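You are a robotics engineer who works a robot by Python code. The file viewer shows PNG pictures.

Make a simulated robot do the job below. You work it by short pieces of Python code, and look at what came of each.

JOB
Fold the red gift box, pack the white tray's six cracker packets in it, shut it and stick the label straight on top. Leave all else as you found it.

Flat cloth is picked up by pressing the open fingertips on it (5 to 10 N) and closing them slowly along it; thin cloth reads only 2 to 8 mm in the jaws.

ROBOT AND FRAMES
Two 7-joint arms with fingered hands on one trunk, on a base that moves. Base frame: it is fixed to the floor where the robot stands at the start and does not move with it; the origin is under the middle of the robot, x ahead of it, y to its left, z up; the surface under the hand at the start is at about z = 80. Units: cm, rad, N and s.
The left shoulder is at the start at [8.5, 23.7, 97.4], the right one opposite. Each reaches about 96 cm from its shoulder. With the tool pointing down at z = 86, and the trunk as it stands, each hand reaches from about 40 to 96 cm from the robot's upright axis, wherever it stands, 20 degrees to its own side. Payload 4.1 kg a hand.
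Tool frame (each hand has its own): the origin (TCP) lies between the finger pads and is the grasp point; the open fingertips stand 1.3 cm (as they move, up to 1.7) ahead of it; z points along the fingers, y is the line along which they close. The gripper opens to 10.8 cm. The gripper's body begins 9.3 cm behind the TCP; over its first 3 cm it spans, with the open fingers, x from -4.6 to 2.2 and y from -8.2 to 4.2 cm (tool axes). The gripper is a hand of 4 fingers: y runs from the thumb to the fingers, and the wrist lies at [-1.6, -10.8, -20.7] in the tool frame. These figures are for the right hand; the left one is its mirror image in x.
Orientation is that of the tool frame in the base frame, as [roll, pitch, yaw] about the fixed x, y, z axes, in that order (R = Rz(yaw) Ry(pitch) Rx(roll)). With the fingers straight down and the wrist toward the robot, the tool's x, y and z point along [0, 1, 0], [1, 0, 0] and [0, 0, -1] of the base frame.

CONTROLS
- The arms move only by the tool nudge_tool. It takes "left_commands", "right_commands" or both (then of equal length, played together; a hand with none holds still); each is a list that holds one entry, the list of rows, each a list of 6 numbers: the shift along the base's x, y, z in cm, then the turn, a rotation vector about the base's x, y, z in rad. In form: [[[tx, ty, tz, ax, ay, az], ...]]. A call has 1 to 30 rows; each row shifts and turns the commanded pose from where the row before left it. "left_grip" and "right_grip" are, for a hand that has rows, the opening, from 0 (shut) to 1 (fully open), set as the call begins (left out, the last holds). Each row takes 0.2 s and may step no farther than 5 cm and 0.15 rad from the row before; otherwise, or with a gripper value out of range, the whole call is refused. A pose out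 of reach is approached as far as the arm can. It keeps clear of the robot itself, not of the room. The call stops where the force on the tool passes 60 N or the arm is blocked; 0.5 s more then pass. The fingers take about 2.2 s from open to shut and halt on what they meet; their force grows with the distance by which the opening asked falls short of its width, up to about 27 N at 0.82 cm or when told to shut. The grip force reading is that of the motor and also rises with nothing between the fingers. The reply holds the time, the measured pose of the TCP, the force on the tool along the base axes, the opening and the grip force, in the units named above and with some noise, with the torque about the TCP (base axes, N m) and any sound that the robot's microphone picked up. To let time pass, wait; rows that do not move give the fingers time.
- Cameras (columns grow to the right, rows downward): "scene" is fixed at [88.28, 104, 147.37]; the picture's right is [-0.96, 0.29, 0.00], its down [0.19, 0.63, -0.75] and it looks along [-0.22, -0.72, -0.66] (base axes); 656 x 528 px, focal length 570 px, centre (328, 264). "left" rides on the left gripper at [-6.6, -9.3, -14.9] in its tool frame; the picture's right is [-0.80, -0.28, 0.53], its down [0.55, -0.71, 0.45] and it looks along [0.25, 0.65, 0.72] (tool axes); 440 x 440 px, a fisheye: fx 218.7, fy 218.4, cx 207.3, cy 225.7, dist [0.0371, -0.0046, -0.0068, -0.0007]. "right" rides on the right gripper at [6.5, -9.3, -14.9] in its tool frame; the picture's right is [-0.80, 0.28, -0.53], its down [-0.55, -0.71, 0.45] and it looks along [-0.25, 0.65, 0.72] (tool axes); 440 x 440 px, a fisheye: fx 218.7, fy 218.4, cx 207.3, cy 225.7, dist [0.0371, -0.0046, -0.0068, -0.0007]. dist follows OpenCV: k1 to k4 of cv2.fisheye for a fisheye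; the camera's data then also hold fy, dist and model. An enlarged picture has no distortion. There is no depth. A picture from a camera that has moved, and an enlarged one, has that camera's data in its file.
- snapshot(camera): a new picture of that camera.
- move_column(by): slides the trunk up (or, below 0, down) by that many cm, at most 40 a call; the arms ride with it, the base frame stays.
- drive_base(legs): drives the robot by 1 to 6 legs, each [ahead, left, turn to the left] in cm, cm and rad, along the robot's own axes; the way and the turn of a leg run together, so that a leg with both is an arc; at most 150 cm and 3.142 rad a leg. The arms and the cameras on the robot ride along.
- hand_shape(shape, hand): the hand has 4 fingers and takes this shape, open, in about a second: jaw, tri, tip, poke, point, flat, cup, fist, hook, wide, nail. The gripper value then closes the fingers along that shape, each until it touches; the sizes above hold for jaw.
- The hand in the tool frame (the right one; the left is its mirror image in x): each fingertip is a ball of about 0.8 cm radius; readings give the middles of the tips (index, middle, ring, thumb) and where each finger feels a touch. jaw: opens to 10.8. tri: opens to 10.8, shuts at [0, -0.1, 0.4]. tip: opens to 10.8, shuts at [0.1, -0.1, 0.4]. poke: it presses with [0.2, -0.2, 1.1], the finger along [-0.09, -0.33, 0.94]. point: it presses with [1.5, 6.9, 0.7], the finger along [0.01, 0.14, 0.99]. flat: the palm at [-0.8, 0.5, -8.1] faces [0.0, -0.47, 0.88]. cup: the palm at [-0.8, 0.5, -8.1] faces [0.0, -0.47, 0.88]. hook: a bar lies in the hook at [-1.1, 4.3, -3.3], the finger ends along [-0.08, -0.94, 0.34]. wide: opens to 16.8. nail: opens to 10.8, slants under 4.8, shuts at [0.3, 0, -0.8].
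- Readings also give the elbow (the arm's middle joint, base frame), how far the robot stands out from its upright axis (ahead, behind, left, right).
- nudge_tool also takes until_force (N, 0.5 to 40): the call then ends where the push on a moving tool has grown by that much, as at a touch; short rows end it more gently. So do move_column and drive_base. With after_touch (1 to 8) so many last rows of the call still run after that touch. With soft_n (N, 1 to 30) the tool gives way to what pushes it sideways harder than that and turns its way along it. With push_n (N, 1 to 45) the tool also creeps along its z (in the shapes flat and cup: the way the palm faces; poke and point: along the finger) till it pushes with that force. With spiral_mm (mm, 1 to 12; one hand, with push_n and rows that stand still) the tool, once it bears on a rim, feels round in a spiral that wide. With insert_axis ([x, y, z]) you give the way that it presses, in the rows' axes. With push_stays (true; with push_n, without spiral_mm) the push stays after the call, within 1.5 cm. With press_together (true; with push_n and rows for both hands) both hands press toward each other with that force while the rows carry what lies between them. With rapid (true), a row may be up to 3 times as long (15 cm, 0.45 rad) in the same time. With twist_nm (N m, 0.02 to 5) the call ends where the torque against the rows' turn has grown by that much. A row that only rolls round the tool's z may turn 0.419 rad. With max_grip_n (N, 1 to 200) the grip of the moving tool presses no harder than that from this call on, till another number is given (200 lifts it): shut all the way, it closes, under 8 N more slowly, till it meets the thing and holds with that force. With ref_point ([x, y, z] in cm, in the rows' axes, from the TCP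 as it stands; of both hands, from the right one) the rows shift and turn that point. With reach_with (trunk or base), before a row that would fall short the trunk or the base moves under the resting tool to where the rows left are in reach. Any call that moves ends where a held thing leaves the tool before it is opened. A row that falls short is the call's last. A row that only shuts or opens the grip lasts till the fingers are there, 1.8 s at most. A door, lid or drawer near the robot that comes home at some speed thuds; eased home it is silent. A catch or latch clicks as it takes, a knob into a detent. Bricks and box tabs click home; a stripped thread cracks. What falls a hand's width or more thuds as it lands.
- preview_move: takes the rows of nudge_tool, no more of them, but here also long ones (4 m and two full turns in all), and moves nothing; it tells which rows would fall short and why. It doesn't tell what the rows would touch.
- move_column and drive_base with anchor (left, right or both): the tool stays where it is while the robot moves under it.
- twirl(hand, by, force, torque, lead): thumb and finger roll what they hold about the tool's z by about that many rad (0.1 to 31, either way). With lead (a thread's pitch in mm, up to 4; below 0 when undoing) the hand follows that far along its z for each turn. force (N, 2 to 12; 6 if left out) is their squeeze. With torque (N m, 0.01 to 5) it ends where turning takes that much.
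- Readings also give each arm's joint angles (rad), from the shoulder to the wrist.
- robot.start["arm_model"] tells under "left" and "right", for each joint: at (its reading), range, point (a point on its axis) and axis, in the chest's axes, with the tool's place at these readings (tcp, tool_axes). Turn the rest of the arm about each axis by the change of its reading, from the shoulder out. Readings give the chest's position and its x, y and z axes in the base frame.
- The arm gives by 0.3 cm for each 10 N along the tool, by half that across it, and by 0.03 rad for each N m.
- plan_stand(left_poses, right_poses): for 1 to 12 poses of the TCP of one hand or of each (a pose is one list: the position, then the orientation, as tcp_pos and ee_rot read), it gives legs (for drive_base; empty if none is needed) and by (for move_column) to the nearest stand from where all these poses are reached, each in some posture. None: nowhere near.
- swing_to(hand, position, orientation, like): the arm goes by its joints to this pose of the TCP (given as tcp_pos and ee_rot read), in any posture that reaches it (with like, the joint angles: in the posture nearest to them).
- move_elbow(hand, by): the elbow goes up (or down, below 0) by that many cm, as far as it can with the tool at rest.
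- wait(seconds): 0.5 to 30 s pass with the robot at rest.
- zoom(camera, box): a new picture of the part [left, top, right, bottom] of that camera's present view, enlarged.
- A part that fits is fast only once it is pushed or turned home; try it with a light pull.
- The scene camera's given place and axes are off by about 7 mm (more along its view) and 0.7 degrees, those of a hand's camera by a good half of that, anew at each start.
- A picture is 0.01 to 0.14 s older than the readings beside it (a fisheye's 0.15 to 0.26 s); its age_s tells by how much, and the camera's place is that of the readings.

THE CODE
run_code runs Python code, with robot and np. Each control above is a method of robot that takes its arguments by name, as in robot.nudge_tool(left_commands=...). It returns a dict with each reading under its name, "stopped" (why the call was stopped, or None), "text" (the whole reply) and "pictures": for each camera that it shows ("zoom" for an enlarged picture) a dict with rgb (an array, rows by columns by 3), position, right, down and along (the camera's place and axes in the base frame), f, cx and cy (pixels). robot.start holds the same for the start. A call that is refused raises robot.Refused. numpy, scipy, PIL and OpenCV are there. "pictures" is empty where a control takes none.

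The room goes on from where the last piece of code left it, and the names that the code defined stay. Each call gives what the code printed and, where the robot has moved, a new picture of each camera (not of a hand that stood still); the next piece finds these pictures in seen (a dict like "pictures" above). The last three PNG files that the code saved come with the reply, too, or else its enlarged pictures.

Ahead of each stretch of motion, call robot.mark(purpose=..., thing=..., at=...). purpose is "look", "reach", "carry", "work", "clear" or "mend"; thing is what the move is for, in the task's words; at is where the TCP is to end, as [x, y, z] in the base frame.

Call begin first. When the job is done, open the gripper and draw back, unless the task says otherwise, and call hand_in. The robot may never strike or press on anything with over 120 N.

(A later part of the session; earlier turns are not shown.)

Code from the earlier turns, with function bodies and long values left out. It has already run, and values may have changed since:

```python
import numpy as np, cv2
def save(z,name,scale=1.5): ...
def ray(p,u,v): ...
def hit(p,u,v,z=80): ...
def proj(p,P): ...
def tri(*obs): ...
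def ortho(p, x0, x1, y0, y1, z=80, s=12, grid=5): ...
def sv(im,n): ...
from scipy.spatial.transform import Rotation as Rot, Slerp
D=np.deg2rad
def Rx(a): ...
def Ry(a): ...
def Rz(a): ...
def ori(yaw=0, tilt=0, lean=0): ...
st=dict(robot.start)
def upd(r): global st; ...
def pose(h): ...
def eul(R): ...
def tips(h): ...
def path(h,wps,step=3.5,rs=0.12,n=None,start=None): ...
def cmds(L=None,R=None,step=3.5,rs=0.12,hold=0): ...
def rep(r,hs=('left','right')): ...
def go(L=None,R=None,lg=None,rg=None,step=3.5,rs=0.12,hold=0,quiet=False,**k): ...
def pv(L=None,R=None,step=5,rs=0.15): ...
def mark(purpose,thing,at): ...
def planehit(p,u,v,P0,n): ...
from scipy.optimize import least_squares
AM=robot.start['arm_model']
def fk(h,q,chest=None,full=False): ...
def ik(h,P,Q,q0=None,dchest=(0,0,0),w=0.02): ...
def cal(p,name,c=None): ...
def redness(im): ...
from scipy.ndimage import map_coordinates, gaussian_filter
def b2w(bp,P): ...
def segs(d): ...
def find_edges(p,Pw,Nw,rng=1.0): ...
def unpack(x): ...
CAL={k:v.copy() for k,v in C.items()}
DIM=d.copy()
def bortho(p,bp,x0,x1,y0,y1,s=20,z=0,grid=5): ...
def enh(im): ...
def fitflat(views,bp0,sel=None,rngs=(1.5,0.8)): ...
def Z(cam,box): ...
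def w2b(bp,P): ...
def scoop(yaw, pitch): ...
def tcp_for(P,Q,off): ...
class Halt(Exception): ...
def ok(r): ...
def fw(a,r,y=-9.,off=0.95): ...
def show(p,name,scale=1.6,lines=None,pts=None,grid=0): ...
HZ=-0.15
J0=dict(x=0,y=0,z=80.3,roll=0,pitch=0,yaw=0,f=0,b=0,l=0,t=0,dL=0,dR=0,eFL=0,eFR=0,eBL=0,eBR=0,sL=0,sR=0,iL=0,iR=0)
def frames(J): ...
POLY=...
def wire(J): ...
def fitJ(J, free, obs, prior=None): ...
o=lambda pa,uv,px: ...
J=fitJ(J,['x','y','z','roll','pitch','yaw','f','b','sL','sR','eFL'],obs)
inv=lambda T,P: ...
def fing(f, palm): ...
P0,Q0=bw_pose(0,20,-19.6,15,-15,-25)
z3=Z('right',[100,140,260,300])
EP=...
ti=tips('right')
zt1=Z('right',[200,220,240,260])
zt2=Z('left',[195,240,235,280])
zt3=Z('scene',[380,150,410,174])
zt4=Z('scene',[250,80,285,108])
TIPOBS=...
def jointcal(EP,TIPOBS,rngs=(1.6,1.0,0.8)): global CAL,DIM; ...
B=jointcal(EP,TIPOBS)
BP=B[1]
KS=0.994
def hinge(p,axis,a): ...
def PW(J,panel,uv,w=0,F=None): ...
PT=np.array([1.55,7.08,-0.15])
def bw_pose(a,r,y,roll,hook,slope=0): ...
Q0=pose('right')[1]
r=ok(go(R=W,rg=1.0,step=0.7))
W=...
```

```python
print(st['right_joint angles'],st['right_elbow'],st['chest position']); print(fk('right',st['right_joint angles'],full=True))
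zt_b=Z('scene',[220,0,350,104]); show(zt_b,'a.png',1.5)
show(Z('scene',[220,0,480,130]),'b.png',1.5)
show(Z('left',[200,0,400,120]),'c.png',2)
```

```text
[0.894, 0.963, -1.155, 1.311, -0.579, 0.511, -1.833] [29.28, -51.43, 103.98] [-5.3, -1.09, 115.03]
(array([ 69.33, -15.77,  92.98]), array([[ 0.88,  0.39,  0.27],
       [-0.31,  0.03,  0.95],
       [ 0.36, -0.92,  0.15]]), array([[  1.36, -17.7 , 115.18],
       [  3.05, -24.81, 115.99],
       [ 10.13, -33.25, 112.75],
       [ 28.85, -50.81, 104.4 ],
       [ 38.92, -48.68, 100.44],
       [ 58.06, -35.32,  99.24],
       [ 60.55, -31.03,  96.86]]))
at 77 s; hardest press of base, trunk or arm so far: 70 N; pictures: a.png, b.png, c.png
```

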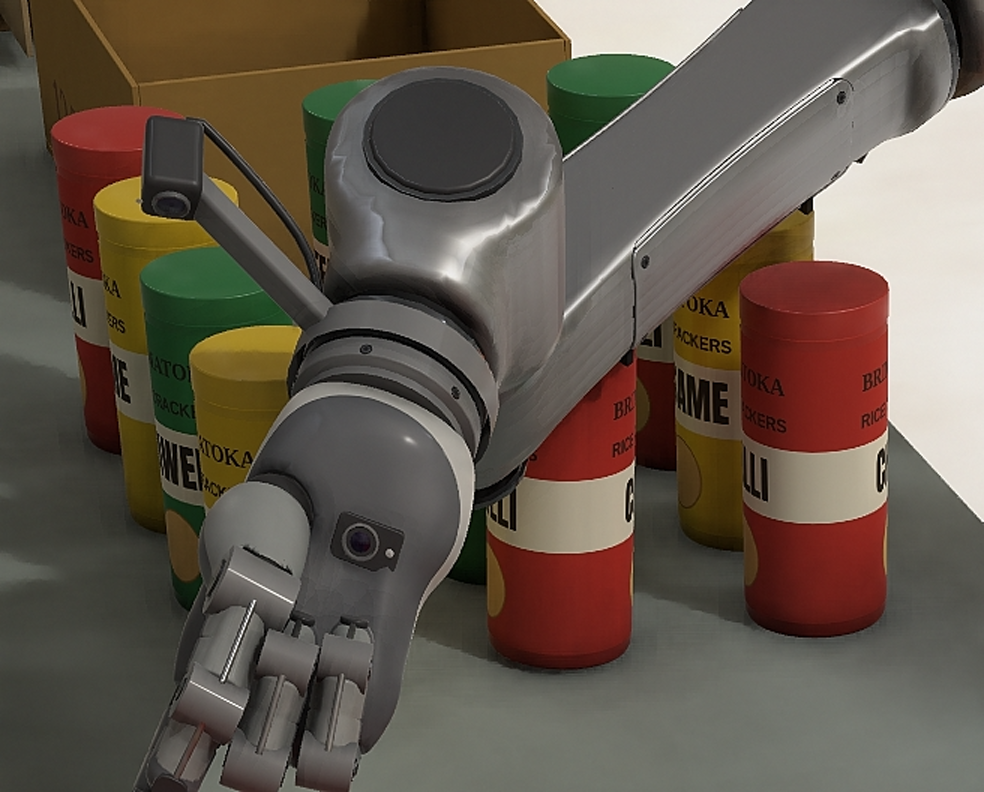

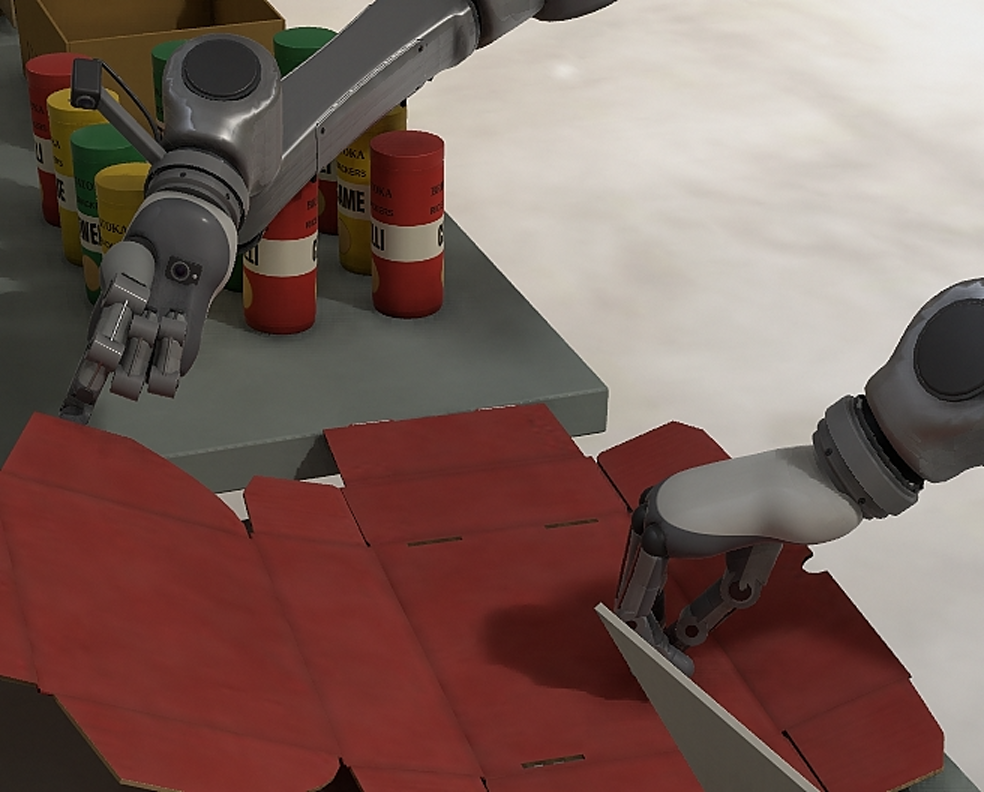

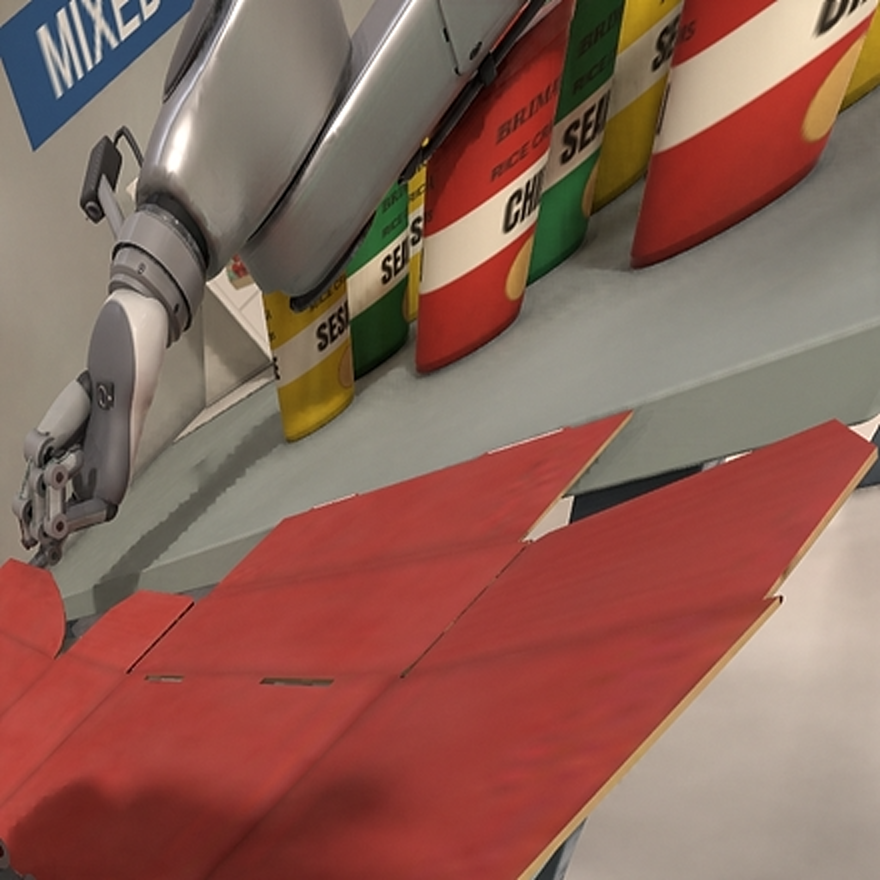

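```python
def fk_axes(h,q,chest=None):
    m=AM[h]; R=np.eye(3); t=np.zeros(3); pts=[];axs=[]
    for i in range(7):
        a=np.array(m['axis'][i]); a=a/np.linalg.norm(a); p=np.array(m['point'][i]); pts.append(R@p+t); axs.append(R@a)
        Ri=Rot.from_rotvec(a*(q[i]-m['at'][i])).as_matrix(); t=R@(p-Ri@p)+t; R=R@Ri
    C,CA=chest if chest is not None else (np.array(st['chest position']),np.array(st['chest axes']).T)
    return np.array([C+CA@p for p in pts]),np.array([CA@a for a in axs])
pts,axs=fk_axes('right',st['right_joint angles']); print(axs[5],axs[4],pts[5])
ptl,axl=fk_axes('left',st['left_joint angles']); print(axl[5],axl[4],ptl[5])
im=show(cal(zt_b,'scene'),'a.png',1.5,[[pts[3],pts[4],pts[5],pts[6]],[pts[5],pts[5]+axs[5]*8]],pts=[pts[5]+axs[5]*k for k in (-8,-6,-4,-2,0,2,4,6,8)])
zl_=Z('scene',[370,50,656,280]); show(cal(zl_,'scene'),'b.png',1.5,[[ptl[2],ptl[3],ptl[4],ptl[5],ptl[6]],[ptl[5],ptl[5]+axl[5]*8]],pts=[ptl[5]+axl[5]*k for k in (-8,-4,0,4,8)])
```

```text
[0.08 0.45 0.89] [ 0.83  0.47 -0.31] [ 58.06 -35.32  99.24]
[-0.72 -0.37 -0.59] [-0.19  0.92 -0.34] [30.68 15.2  99.83]
at 77 s; hardest press of base, trunk or arm so far: 70 N; pictures: a.png, b.png
```

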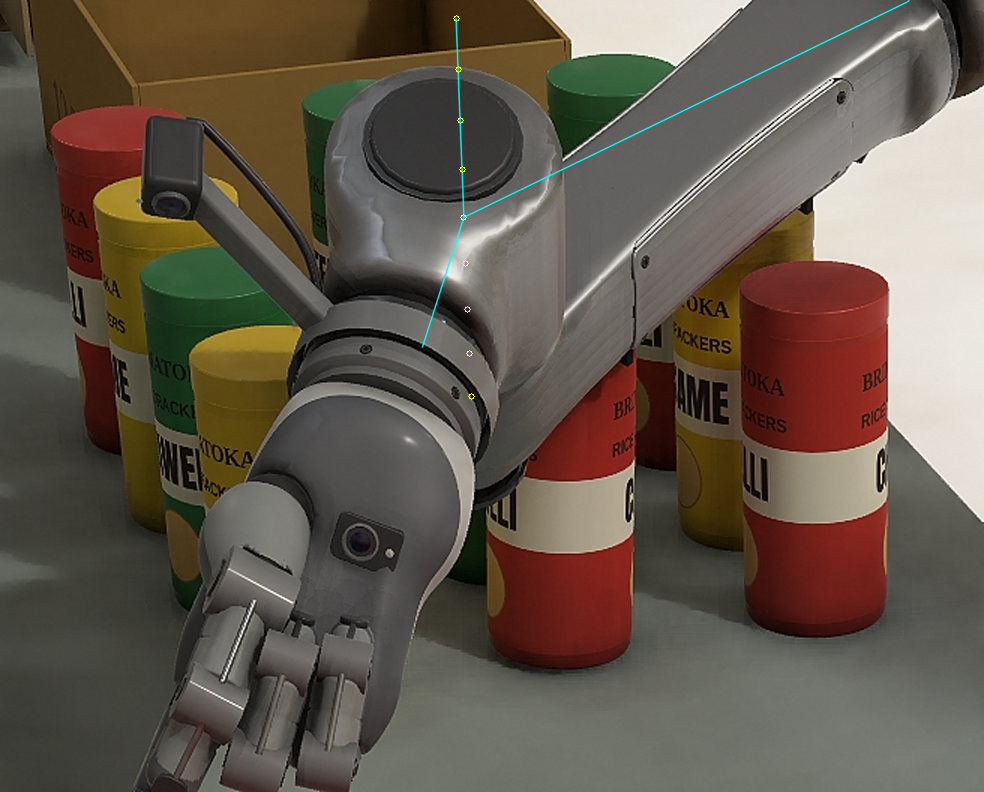

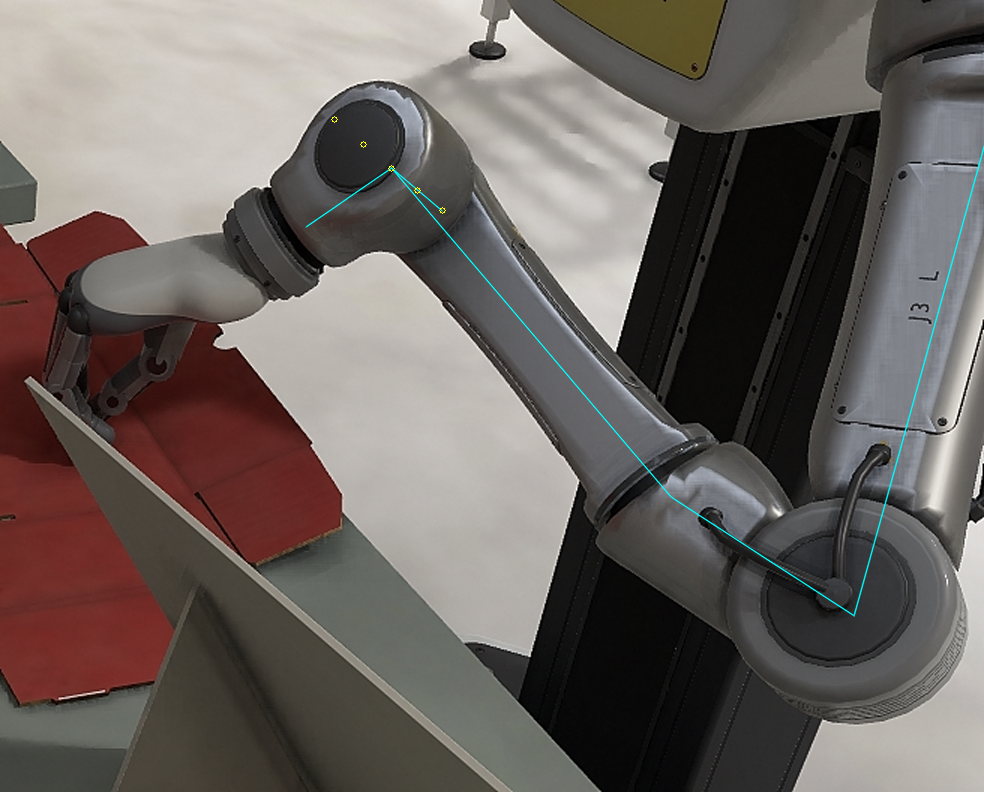

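```python
def arm_spheres(h,q,chest=None):
    pts,axs=fk_axes(h,q,chest); s=-1 if h=='right' else 1; e=pts[5]+s*7.5*axs[5]
    S=[(p,6.0) for p in np.linspace(pts[4],e,7)]+[(p,5.2) for p in np.linspace(e,pts[5]-s*2*axs[5],3)]+[(p,7.5) for p in np.linspace(pts[3],pts[4],2)]+[(p,6.5) for p in np.linspace(pts[2],pts[3],4)]
    P,Q=fk(h,q,chest); m=1 if h=='right' else -1
    S+=[(P+Q@np.array([a*m,b,c]),r) for a,b,c,r in [(-1.6,-7,-15.7,4.5),(-1.4,-3,-12,4),(-1.2,1,-10,3.5),(6.5,-9.6,-15.6,2.5)]]
    return np.array([p for p,_ in S]),np.array([r for _,r in S])
def dbox(P,lo,hi): return np.linalg.norm(np.maximum(0,np.maximum(np.array(lo)-P,P-np.array(hi))),axis=1)
CA_,CB_,CC_=np.array([47.3,38.3,80]),np.array([38.4,79.3,80]),np.array([62,41.5,107.5])
def dcard(P):
    u=CB_-CA_; v=CC_-CA_; d=P-CA_
    a=np.clip(d@u/(u@u),0,1); b=np.clip(d@v/(v@v),0,1); return np.linalg.norm(d-a[:,None]*u-b[:,None]*v,axis=1)
def clear(h,q,chest=None):
    P,R=arm_spheres(h,q,chest)
    return dict(tubes=round(float((dbox(P,[39,-85,80],[66,-45.5,91.5])-R).min()),1),table=round(float((dbox(P,[31,-140,74],[102,112,80])-R).min()),1),card=round(float((dcard(P)-R).min()),1))
def check(h,W,q=None,d=(0,0,0),w=0.3):
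    q=np.array(st[h+'_joint angles']) if q is None else q
    ch=(np.array(st['chest position'])+np.array(d),np.array(st['chest axes']).T)
    for P,Q in W:
        q,e,pts=ik(h,np.array(P,float),Q,q0=q,dchest=d,w=w); print(np.array(P,float),'err %.1f'%e,q,'elb',pts[3].round(0),'wr',pts[5].round(0),clear(h,q,ch))
    return q
print(clear('right',st['right_joint angles']), w2b(BP,tips('right')[0]))
KEY=[(28,17.7,-17.1,22,-10,-12),(40,17.2,-17.0,27,-8,-3),(55,16.8,-17.0,35,-3,4),(75,16.5,-17,48,2,8),(95,16.5,-17,56,4,10),(110,16.5,-17,62,5,10),(122,16.5,-17,68,5,10)]
W=[bw_pose(*k) for k in KEY]
check('right',W); pv(R=W)
```

```text
{'tubes': -0.9, 'table': 6.6, 'card': 62.2} [[ 26.1  -16.57   6.73]]
[ 67.75 -15.64  93.63] err 0.0 [ 0.96  1.03 -1.24  1.37 -0.64  0.51 -1.75] elb [ 29. -52. 107.] wr [ 57. -35. 102.] {'tubes': 0.9, 'table': 8.0, 'card': 62.1}
[ 64.88 -15.8   96.09] err 0.0 [ 0.96  1.07 -1.19  1.42 -0.65  0.61 -1.87] elb [ 28. -53. 108.] wr [ 56. -36. 104.] {'tubes': 2.1, 'table': 10.7, 'card': 62.5}
[ 60.76 -16.19  98.28] err 0.0 [ 0.9   1.13 -1.11  1.52 -0.66  0.66 -2.03] elb [ 26. -55. 109.] wr [ 54. -37. 106.] {'tubes': 2.9, 'table': 13.1, 'card': 62.9}
[ 54.62 -16.34  99.49] err 0.0 [ 0.77  1.23 -0.99  1.72 -0.72  0.58 -2.21] elb [ 22. -58. 109.] wr [ 48. -38. 106.] {'tubes': 3.4, 'table': 14.0, 'card': 62.8}
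[ 48.5  -15.96  99.42] err 0.0 [ 0.65  1.34 -0.95  1.95 -0.81  0.41 -2.26] elb [ 17. -60. 110.] wr [ 41. -37. 107.] {'tubes': 3.9, 'table': 14.4, 'card': 62.6}
[ 43.99 -15.66  98.01] err 0.0 [ 0.5   1.38 -0.89  2.09 -0.87  0.26 -2.34] elb [ 14. -61. 109.] wr [ 36. -37. 105.] {'tubes': 2.6, 'table': 12.4, 'card': 62.4}
[ 40.62 -15.37  95.92] err 0.0 [ 0.31  1.36 -0.81  2.17 -0.95  0.15 -2.45] elb [ 11. -62. 107.] wr [ 31. -36. 102.] {'tubes': 3.0, 'table': 9.4, 'card': 62.2}
every row is in reach
right fingertips at the last pose, as now bent (base frame): [[47.5, -15.3, 94.3], [40.2, -21.8, 95.8], [39.3, -22.7, 94.5], [44.6, -18.3, 95.7]]
at 77 s; hardest press of base, trunk or arm so far: 70 N; pictures: scene
```

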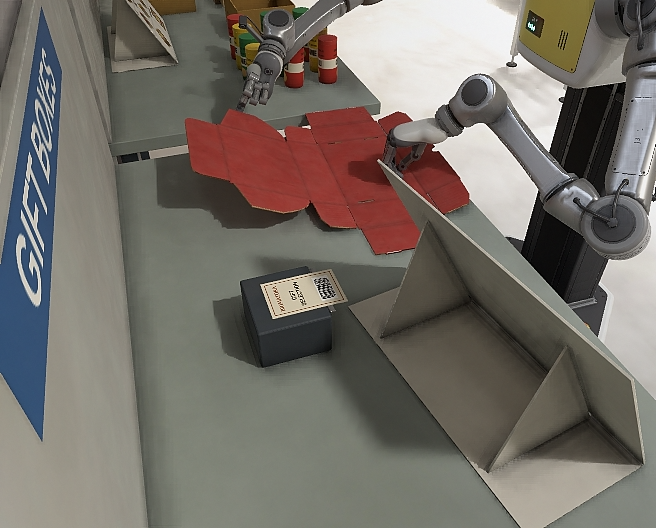

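```python
mark('mend','right forearm clear of the tubes',pose('right')[0])
r=upd(robot.move_elbow(hand='right',by=10)); rep(r); print(st['right_joint angles'],st['right_elbow'],clear('right',st['right_joint angles']))
J=dict(J0,x=BP[0],y=BP[1],yaw=BP[2],f=19,b=20,l=5,dR=15)
zB=Z('scene',[170,60,480,270]); show(cal(zB,'scene'),'a.png',1.6,wire(J)); show(cal(seen['left'],'left'),'b.png',2.2,wire(J))
```

```text
t 78.2 stopped: None
  left p [43.85, 8.03, 81.46] rot [2.96, 0.002, 1.188] F [-1.3, 4.8, 23.3] T [-0.27, -0.21, 0.04] open 0.0 ff 26.5
  right p [69.89, -16.09, 92.31] rot [-1.41, -0.365, -0.333] F [0.7, -0.5, -1.7] T [0.01, -0.04, 0.0] open 0.0 ff 0.0
  | left_still pressing with: 25
  | right_touch: [[1.38, 6.15, 0.09], -, -, -]
  | the right forearm leant on something, up to 43 N
  | hardest press of base, trunk or arm so far: 70 N
  | stops so far: 1
[1.246, 1.063, -1.766, 1.552, 0.52, 0.321, -2.669] [32.0, -51.17, 113.65] {'tubes': 3.0, 'table': 6.4, 'card': 62.7}
at 78 s; hardest press of base, trunk or arm so far: 70 N; pictures: scene, right, a.png, b.png
```

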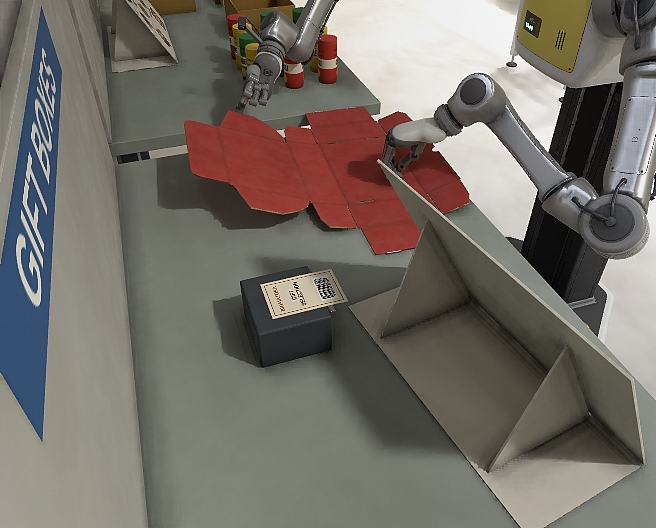

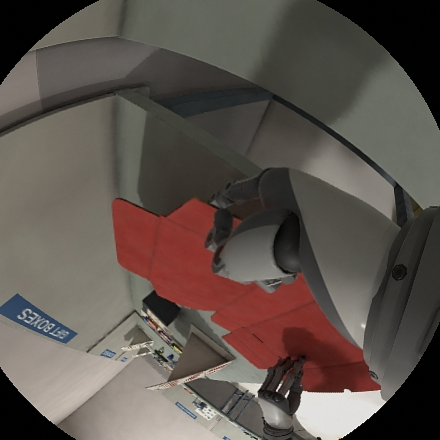

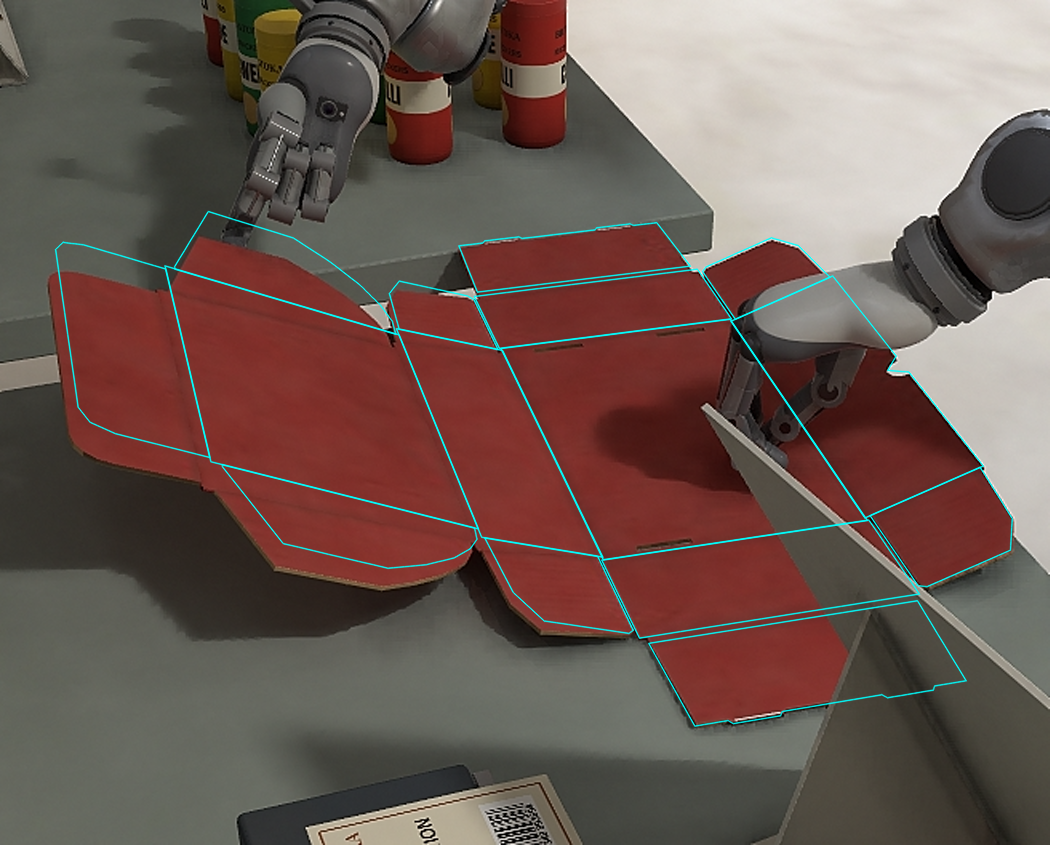

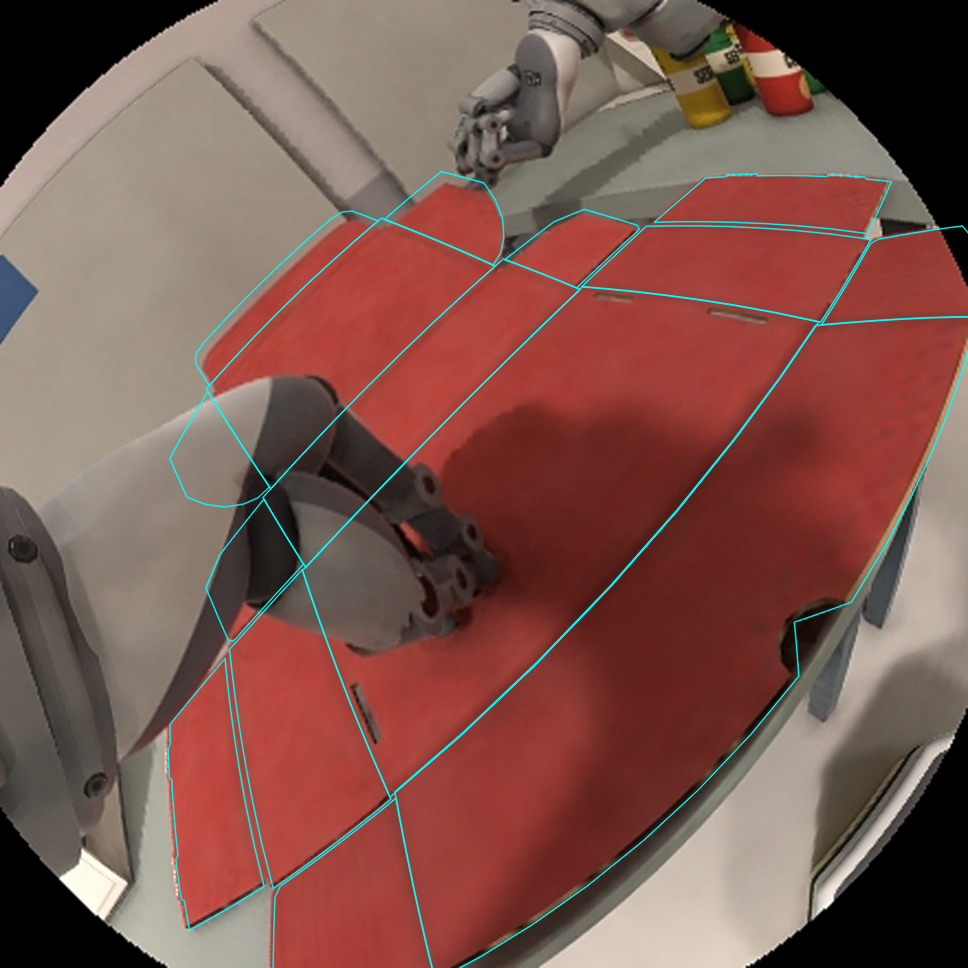

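```python
KEY=[(30,17.5,-17.1,22,-11,-8),(40,17.2,-17.0,26,-9,2),(55,16.8,-17.0,33,-5,10),(75,16.5,-17,44,0,16),(95,16.5,-17,55,3,18),(110,16.5,-17,63,4,18),(122,16.5,-17,70,5,18)]
W=[bw_pose(*k) for k in KEY]
check('right',W); r=pv(R=W)
mark('work','back wall and lid of the red gift box',W[2][0])
r=ok(go(R=W[:3],step=1.2,rs=0.06)); print(st['right_joint angles'],st['right_elbow'],clear('right',st['right_joint angles']))
```

```text
[ 67.31 -15.57  94.08] err 0.0 [ 1.43  1.09 -1.97  1.61  0.44  0.33 -2.57] elb [ 32. -51. 119.] wr [ 58. -35. 103.] {'tubes': 4.9, 'table': 8.9, 'card': 62.3}
[ 64.98 -15.67  96.16] err 0.0 [ 1.52  1.12 -2.06  1.61  0.33  0.45 -2.58] elb [ 32. -51. 122.] wr [ 58. -36. 106.] {'tubes': 5.2, 'table': 11.4, 'card': 62.7}
[ 60.93 -15.81  98.45] err 0.0 [ 1.57  1.2  -2.07  1.72  0.22  0.45 -2.66] elb [ 30. -52. 124.] wr [ 55. -36. 108.] {'tubes': 6.8, 'table': 14.3, 'card': 62.8}
[ 54.84 -15.73  99.86] err 0.0 [ 1.56  1.34 -2.02  1.94  0.09  0.3  -2.79] elb [ 26. -56. 125.] wr [ 49. -36. 110.] {'tubes': 8.3, 'table': 16.6, 'card': 62.5}
[ 48.5  -15.38  99.44] err 0.0 [ 1.34  1.47 -1.82  2.18 -0.07  0.05 -2.91] elb [ 21. -59. 122.] wr [ 41. -35. 109.] {'tubes': 7.8, 'table': 16.9, 'card': 62.2}
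[ 43.92 -15.03  97.76] err 0.0 [ 0.97  1.51 -1.52  2.31 -0.31 -0.12 -2.91] elb [ 17. -61. 118.] wr [ 34. -35. 107.] {'tubes': 7.4, 'table': 14.0, 'card': 62.1}
[ 40.57 -14.8   95.53] err 0.0 [ 0.66  1.48 -1.3   2.36 -0.56 -0.22 -2.89] elb [ 14. -62. 113.] wr [ 30. -34. 103.] {'tubes': 8.0, 'table': 10.6, 'card': 61.9}
every row is in reach
right fingertips at the last pose, as now bent (base frame): [[47.4, -14.9, 94.8], [39.5, -20.7, 96.6], [38.5, -21.7, 95.3], [44.0, -17.5, 96.3]]
t 80.7 stopped: None
  right p [60.91, -15.83, 98.54] rot [-1.666, -0.568, 0.114] F [1.4, -0.5, -1.0] T [-0.06, -0.02, -0.07] open 0.0 ff 0.1
  | left_still pressing with: 25
  | right_touch: [[1.17, 6.09, 0.13], -, -, -]
  | right joints allow a turn about the tool's z of: [1.92, -1.047]
  | hardest press of base, trunk or arm so far: 70 N
  | stops so far: 1
[1.55, 1.223, -2.028, 1.726, 0.154, 0.436, -2.602] [29.5, -52.98, 123.44] {'tubes': 6.9, 'table': 14.7, 'card': 62.8}
at 81 s; hardest press of base, trunk or arm so far: 70 N; pictures: scene, right
```

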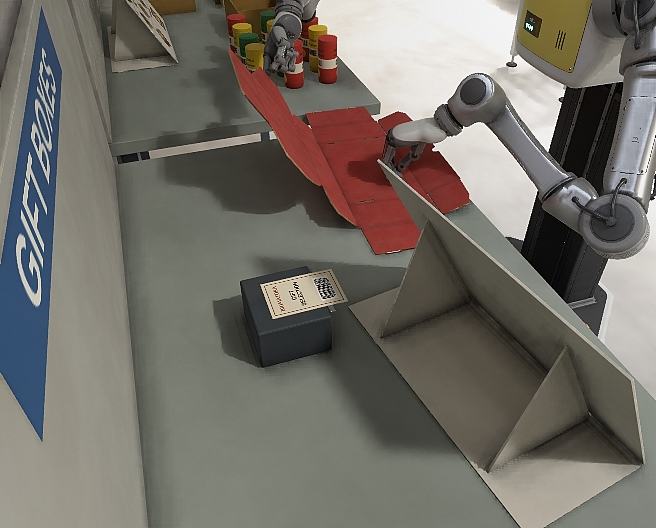

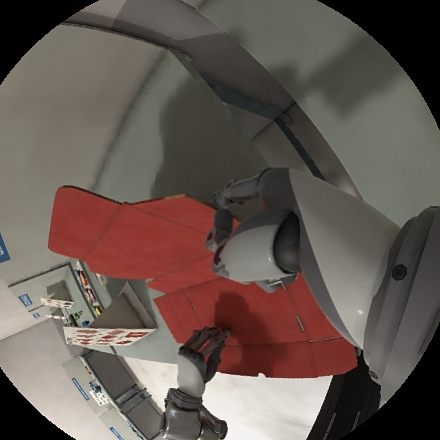

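```python
W=[bw_pose(*k) for k in [(75,16.5,-17,43,0,16),(95,16.5,-17,52,3,18),(110,16.5,-17,59,4,18),(122,16.5,-17,65,5,18)]]
r=pv(R=W); assert 'every row' in r['text']
mark('work','back wall and lid of the red gift box',W[-1][0])
r=ok(go(R=W,step=1.3,rs=0.06,hold=2)); print(st['right_joint angles'],st['right_elbow'],clear('right',st['right_joint angles']))
J.update(b=113,l=10,dR=12)
zB=Z('scene',[280,40,500,260]); show(cal(zB,'scene'),'a.png',1.6,wire(J))
```

```text
every row is in reach
right fingertips at the last pose, as now bent (base frame): [[47.3, -14.8, 94.7], [39.5, -20.5, 97.1], [38.5, -21.4, 96.0], [44.1, -17.4, 96.5]]
t 85.8 stopped: None
  right p [40.7, -14.58, 96.26] rot [-2.144, -1.072, 0.514] F [0.3, -0.6, 1.6] T [0.03, -0.12, 0.0] open 0.0 ff 0.2
  | left_mean force: [-0.54, 6.6, 25.12]
  | left_still pressing with: 25
  | right_mean force: [0.69, -0.71, 0.53]
  | right_touch: [[1.03, 6.36, 0.24], -, -, [1.67, 3.71, -2.13]]
  | right joints allow a turn about the tool's z of: [0.698, -0.175]
  | hardest press of base, trunk or arm so far: 70 N
  | stops so far: 1
[0.963, 1.531, -1.599, 2.347, -0.756, -0.225, -2.539] [16.58, -61.35, 117.53] {'tubes': 7.4, 'table': 12.3, 'card': 61.8}
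at 86 s; hardest press of base, trunk or arm so far: 70 N; pictures: scene, right, a.png
```

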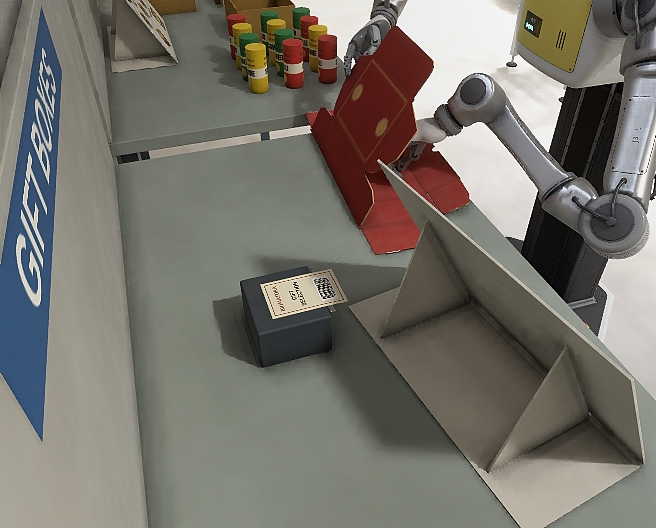

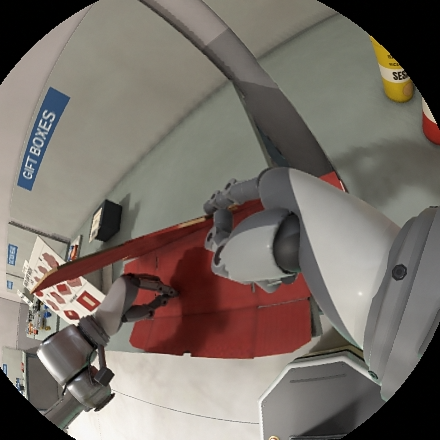

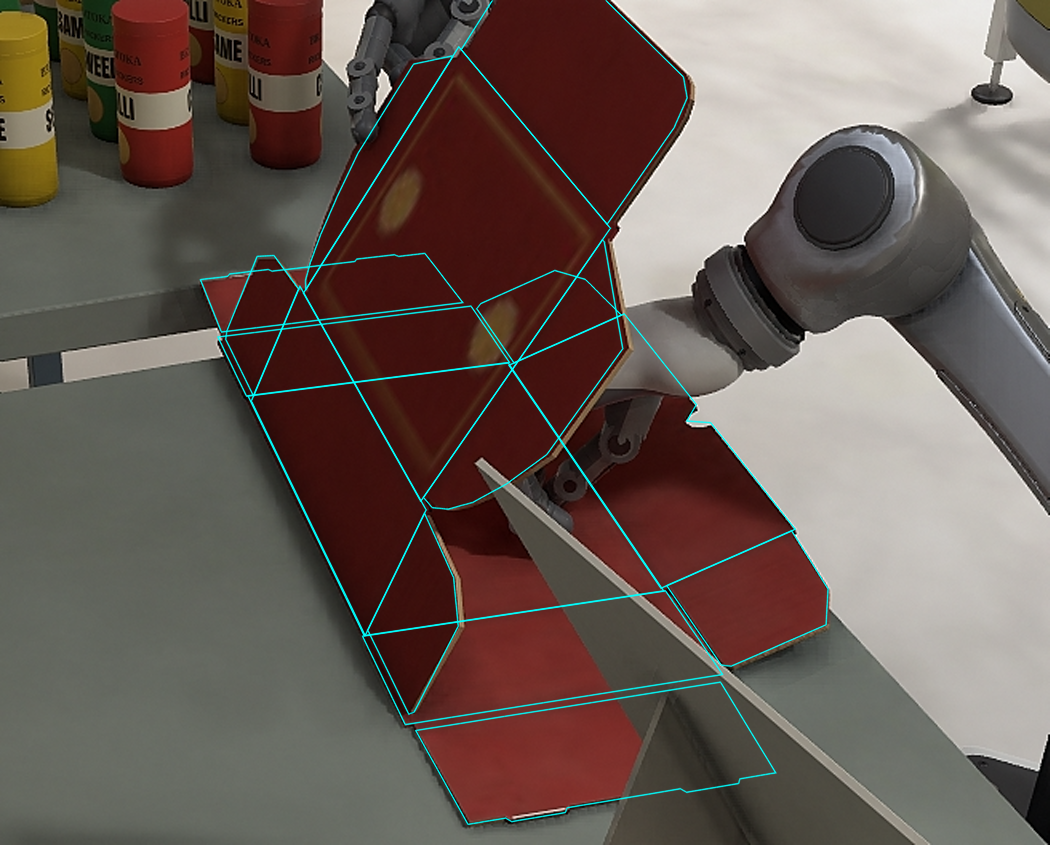

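```python
W=[bw_pose(*k) for k in [(110,16.5,-17.4,59,4,18),(97,16.5,-17.8,53,3,16),(85,16.5,-18.0,48,2,14)]]
mark('clear','back wall and lid of the red gift box',W[-1][0])
r=ok(go(R=W,step=1.3,rs=0.06,hold=3)); print(st['right_joint angles'],st['right_elbow'],clear('right',st['right_joint angles']))
J.update(b=88,l=0,dR=0)
zB=Z('scene',[270,20,490,260]); show(cal(zB,'scene'),'a.png',1.6,wire(J)); zl_=Z('left',[40,0,330,200]); show(cal(zl_,'left'),'b.png',2.2,wire(J))
```

```text
t 88.9 stopped: None
  right p [51.62, -16.56, 99.92] rot [-1.797, -0.805, 0.293] F [0.8, 0.2, -0.5] T [-0.03, -0.01, 0.03] open 10.36 ff 0.1
  | left_mean force: [-0.66, 6.26, 23.83]
  | left_still pressing with: 25
  | right_mean force: [1.22, 0.3, -0.24]
  | right_touch: [[1.12, 6.23, 0.04], -, -, -]
  | right joints allow a turn about the tool's z of: [6.283, -0.873]
  | hardest press of base, trunk or arm so far: 70 N
  | stops so far: 1
[1.189, 1.431, -1.569, 1.957, -0.415, 0.333, -2.429] [21.76, -59.05, 119.3] {'tubes': 6.6, 'table': 16.7, 'card': 63.4}
at 89 s; hardest press of base, trunk or arm so far: 70 N; pictures: scene, right, a.png, b.png
```

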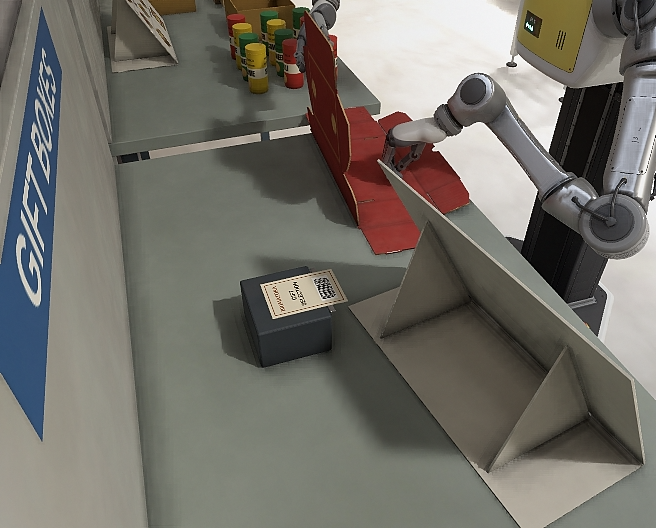

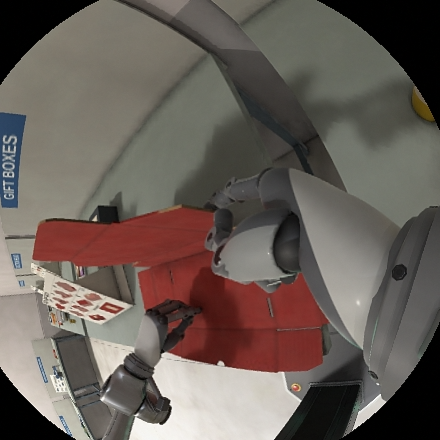

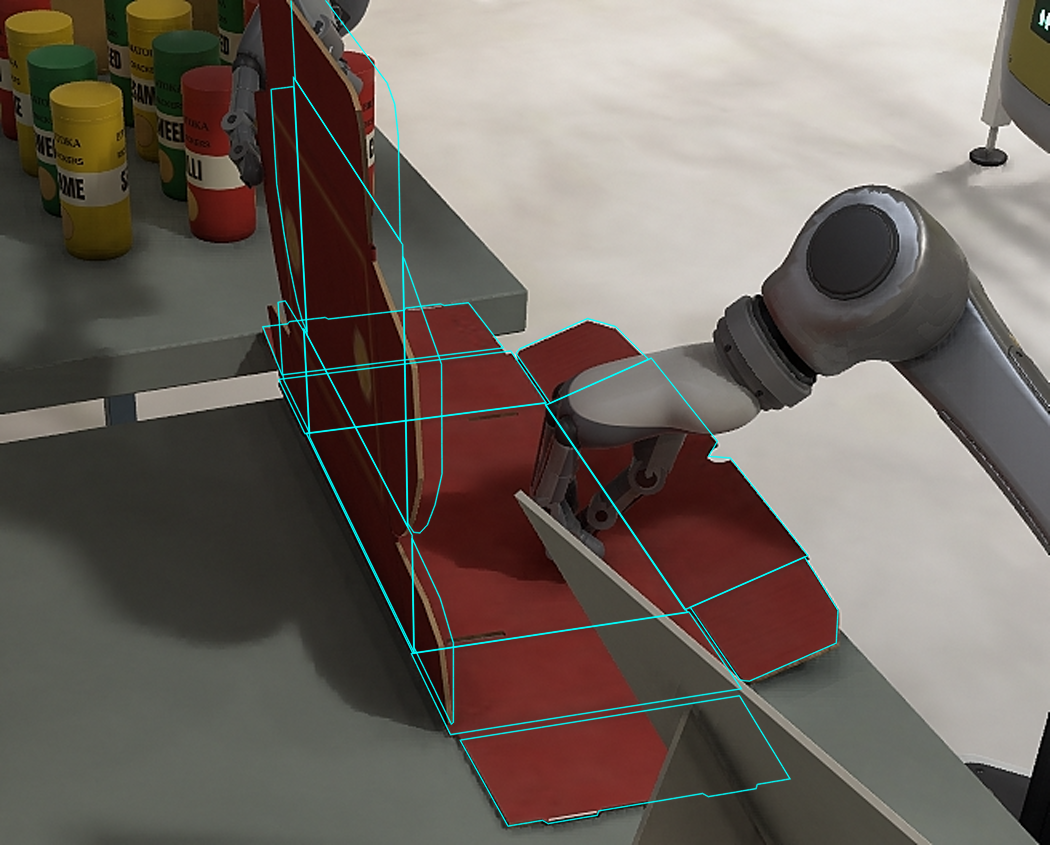

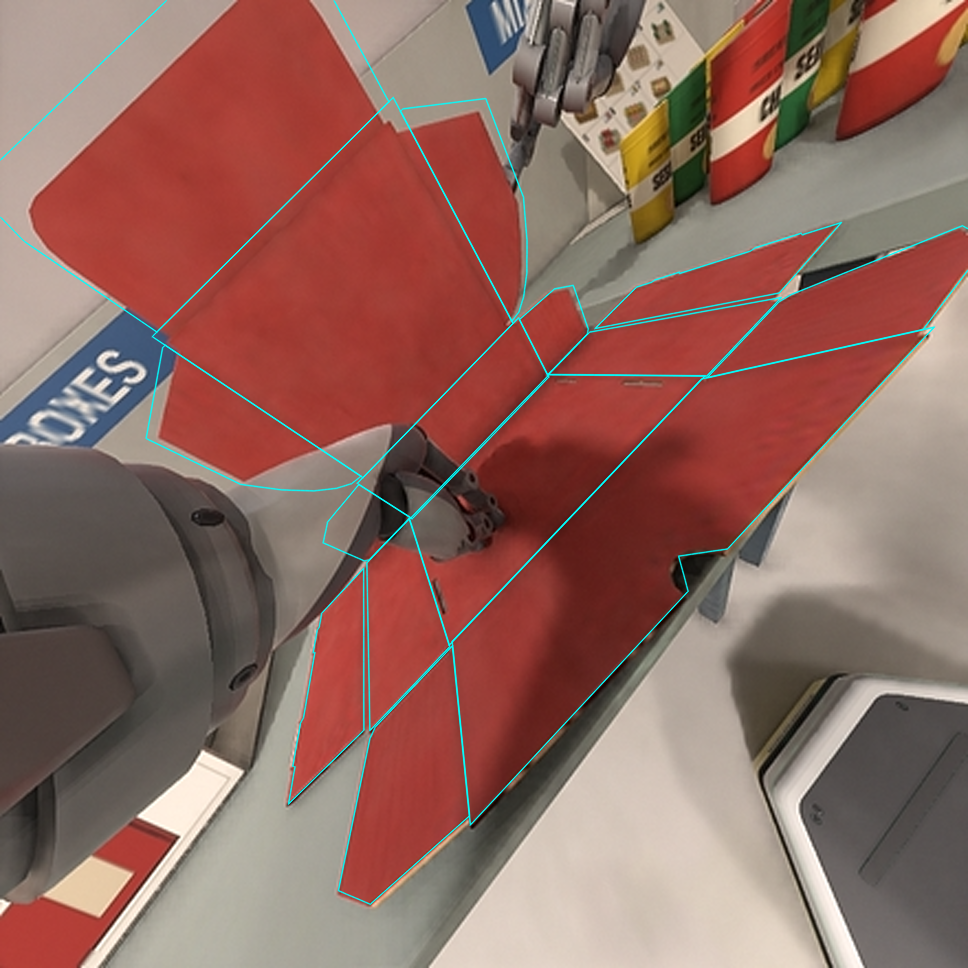

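```python
from matplotlib.path import Path as MPath
```

```text
Traceback (most recent call last):
  File "code48", line 1, in <module>
    from matplotlib.path import Path as MPath
ModuleNotFoundError: No module named 'matplotlib'
at 89 s; hardest press of base, trunk or arm so far: 70 N; pictures: none, as the robot has not moved
```

```python
TK=0.28
def edge_samples():
    S=[]
    for k,poly in POLY.items():
        P=np.array(poly,float); c=P.mean(0)
        for i in range(len(P)):
            a,b=P[i],P[(i+1)%len(P)]; L=np.linalg.norm(b-a)
            if L<1.4: continue
            t=(b-a)/L; n=np.array([t[1],-t[0]]); n*=np.sign(n@((a+b)/2-c))
            m=max(1,int(L/1.3))
            for s in (np.arange(m)+0.5)/m: S.append((k,a+(b-a)*s,t,n))
    return S
ES=edge_samples()
def occluded(F,o,P,own):
    occ=np.zeros(len(P),bool)
    for k,poly in POLY.items():
        ol=inv(F[k],o)[0]; Pl=inv(F[k],P); den=Pl[:,2]-ol[2]
        s=np.where(abs(den)>1e-9,(-0.14-ol[2])/np.where(abs(den)>1e-9,den,1),-1); X=(ol[:2]+s[:,None]*(Pl[:,:2]-ol[:2]))/KS
        dist=np.linalg.norm(P-o,axis=1)
        c=(s>0)&((1-s)*dist>0.5)&(own!=k); pc=np.array(poly,np.float32)
        for i in np.where(c)[0]:
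            if cv2.pointPolygonTest(pc,(float(X[i,0]),float(X[i,1])),False)>=0: occ[i]=True
    return occ
EK=np.array([e[0] for e in ES]); EU=np.array([e[1] for e in ES]); ET=np.array([e[2] for e in ES]); EN=np.array([e[3] for e in ES])
def epts(F,w,du=0):
    P=np.zeros((len(ES),3))
    for k in POLY:
        m=EK==k; uv=(EU+du)[m]*KS; P[m]=np.c_[uv,w[m]]@F[k][:3,:3].T+F[k][:3,3]
    return P
def autofit(J,free,views,rngs=(14,8,5),skip=(),verbose=True,prior=None):
    V=[cal(p,nm) for nm,p in views]; RD=[gaussian_filter(redness(p['rgb']),0.7) for p in V]; K=dict(J)
    for rng in rngs:
        F=frames(K); OB=[]
        for p,red in zip(V,RD):
            side={k:(0 if inv(F[k],p['position'])[0,2]>0 else -TK) for k in POLY}; w=np.array([side[k] for k in EK],float)
            P=epts(F,w); a=proj(p,P); t=proj(p,epts(F,w,0.1*ET))-a; nn=proj(p,epts(F,w,0.3*EN))-a
            t/=np.linalg.norm(t,axis=1)[:,None]+1e-9; n=np.c_[t[:,1],-t[:,0]]; sg=np.sum(n*nn,1); n*=np.sign(sg)[:,None]
            good=~occluded(F,p['position'],P,EK)&(abs(sg)>0.35)&((P-p['position'])@p['along']>0.5)&~np.isin(EK,skip)
            H,Wd=red.shape; ts=np.linspace(-rng,rng,4*rng+1); o=[]
            for i in np.where(good)[0]:
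                uv=a[i]+ts[:,None]*n[i]
                if uv.min()<2 or uv[:,0].max()>Wd-3 or uv[:,1].max()>H-3: continue
                v=map_coordinates(red,[uv[:,1],uv[:,0]],order=1)
                if v[:4].min()<0.3 or v[-4:].max()>0.12: continue
                if map_coordinates(p['rgb'][...,1].astype(float),[uv[-3:,1],uv[-3:,0]],order=1).min()<15: continue
                th=v[:4].mean()*0.65; k=np.argmax(v<th); f=(v[k-1]-th)/(v[k-1]-v[k]); o.append((i,uv[k-1]*(1-f)+uv[k]*f,n[i]))
            OB.append((w,np.array([x[0] for x in o],int),np.array([x[1] for x in o]).reshape(-1,2),np.array([x[2] for x in o]).reshape(-1,2)))
        def res(x):
            K2=dict(K); K2.update(zip(free,x)); F=frames(K2)
            return np.r_[np.concatenate([np.sum((proj(p,epts(F,w)[idx])-uv)*n,1) for p,(w,idx,uv,n) in zip(V,OB) if len(idx)]),[0.05*(K2[k]-J[k]) for k in free],prior(K2) if prior else []]
        s=least_squares(res,[K[k] for k in free],loss='cauchy',f_scale=max(1,rng/5)); K.update(zip(free,map(float,s.x)))
    if verbose:
        sd=np.sqrt(np.diag(np.linalg.inv(s.jac.T@s.jac)))
        print(' '.join('%s=%.2f(%.1f)'%(k,K[k],e) for k,e in zip(free,sd)),'n',[len(o[1]) for o in OB],'med %.2f'%np.median(abs(s.fun)))
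    return K
J.update(b=82,l=2,dR=5,z=80.25)
J=autofit(J,['x','y','yaw','f','b','l','t','dR','dL'],[('scene',zB),('left',zl_),('right',seen['right'])])
show(cal(zB,'scene'),'a.png',1.6,wire(J))
```

```text
x=48.10(0.0) y=1.94(0.0) yaw=-2.34(0.0) f=18.37(0.2) b=79.53(0.8) l=7.05(1.2) t=0.58(1.0) dR=5.91(0.6) dL=2.21(1.5) n [133, 121, 82] med 0.39
at 89 s; hardest press of base, trunk or arm so far: 70 N; pictures: a.png
```

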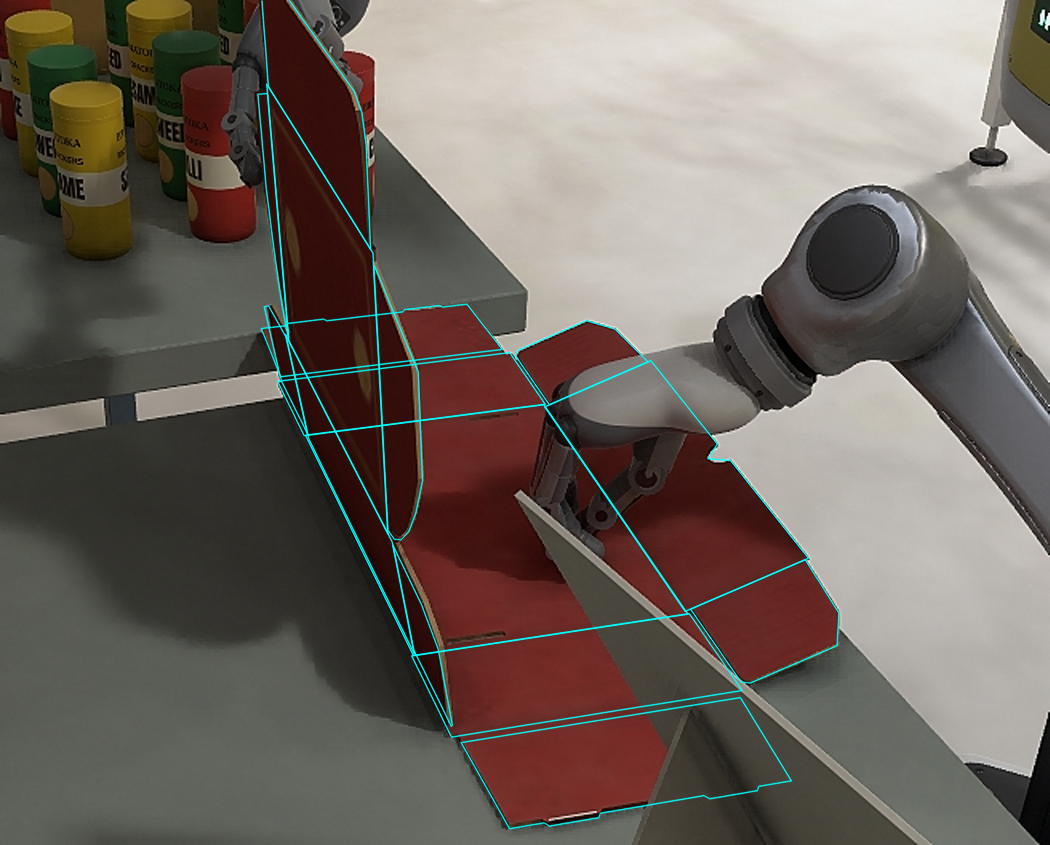

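```python
W=[bw_pose(*k) for k in [(72,16.5,-17.7,42,0,14),(60,16.7,-17.6,36,-3,11)]]
mark('clear','back wall and lid of the red gift box',W[-1][0])
r=ok(go(R=W,step=1.3,rs=0.06,hold=4)); print(clear('right',st['right_joint angles']))
J.update(b=62,l=2,dR=2)
zB=Z('scene',[230,20,490,260]); zl_=Z('left',[40,0,330,200])
J=autofit(J,['b','l','t','dR','dL'],[('scene',zB),('left',zl_),('right',seen['right'])],rngs=(25,14,8,5))
show(cal(zB,'scene'),'a.png',1.6,wire(J))
```

```text
t 91.6 stopped: None
  right p [59.51, -16.68, 99.06] rot [-1.671, -0.624, 0.159] F [-0.1, 0.0, -0.6] T [0.04, -0.03, 0.0] open 0.01 ff 0.0
  | left_mean force: [-0.73, 5.84, 24.26]
  | left_still pressing with: 25
  | right_mean force: [0.38, -0.13, -0.15]
  | right_touch: [[1.2, 5.89, -0.86], -, -, -]
  | right joints allow a turn about the tool's z of: [1.92, -1.047]
  | hardest press of base, trunk or arm so far: 70 N
  | stops so far: 1
{'tubes': 5.8, 'table': 15.1, 'card': 63.5}
b=61.08(1.8) l=-1.18(2.8) t=1.26(1.2) dR=2.44(0.9) dL=0.15(0.9) n [82, 115, 48] med 0.51
at 92 s; hardest press of base, trunk or arm so far: 70 N; pictures: scene, right, a.png
```

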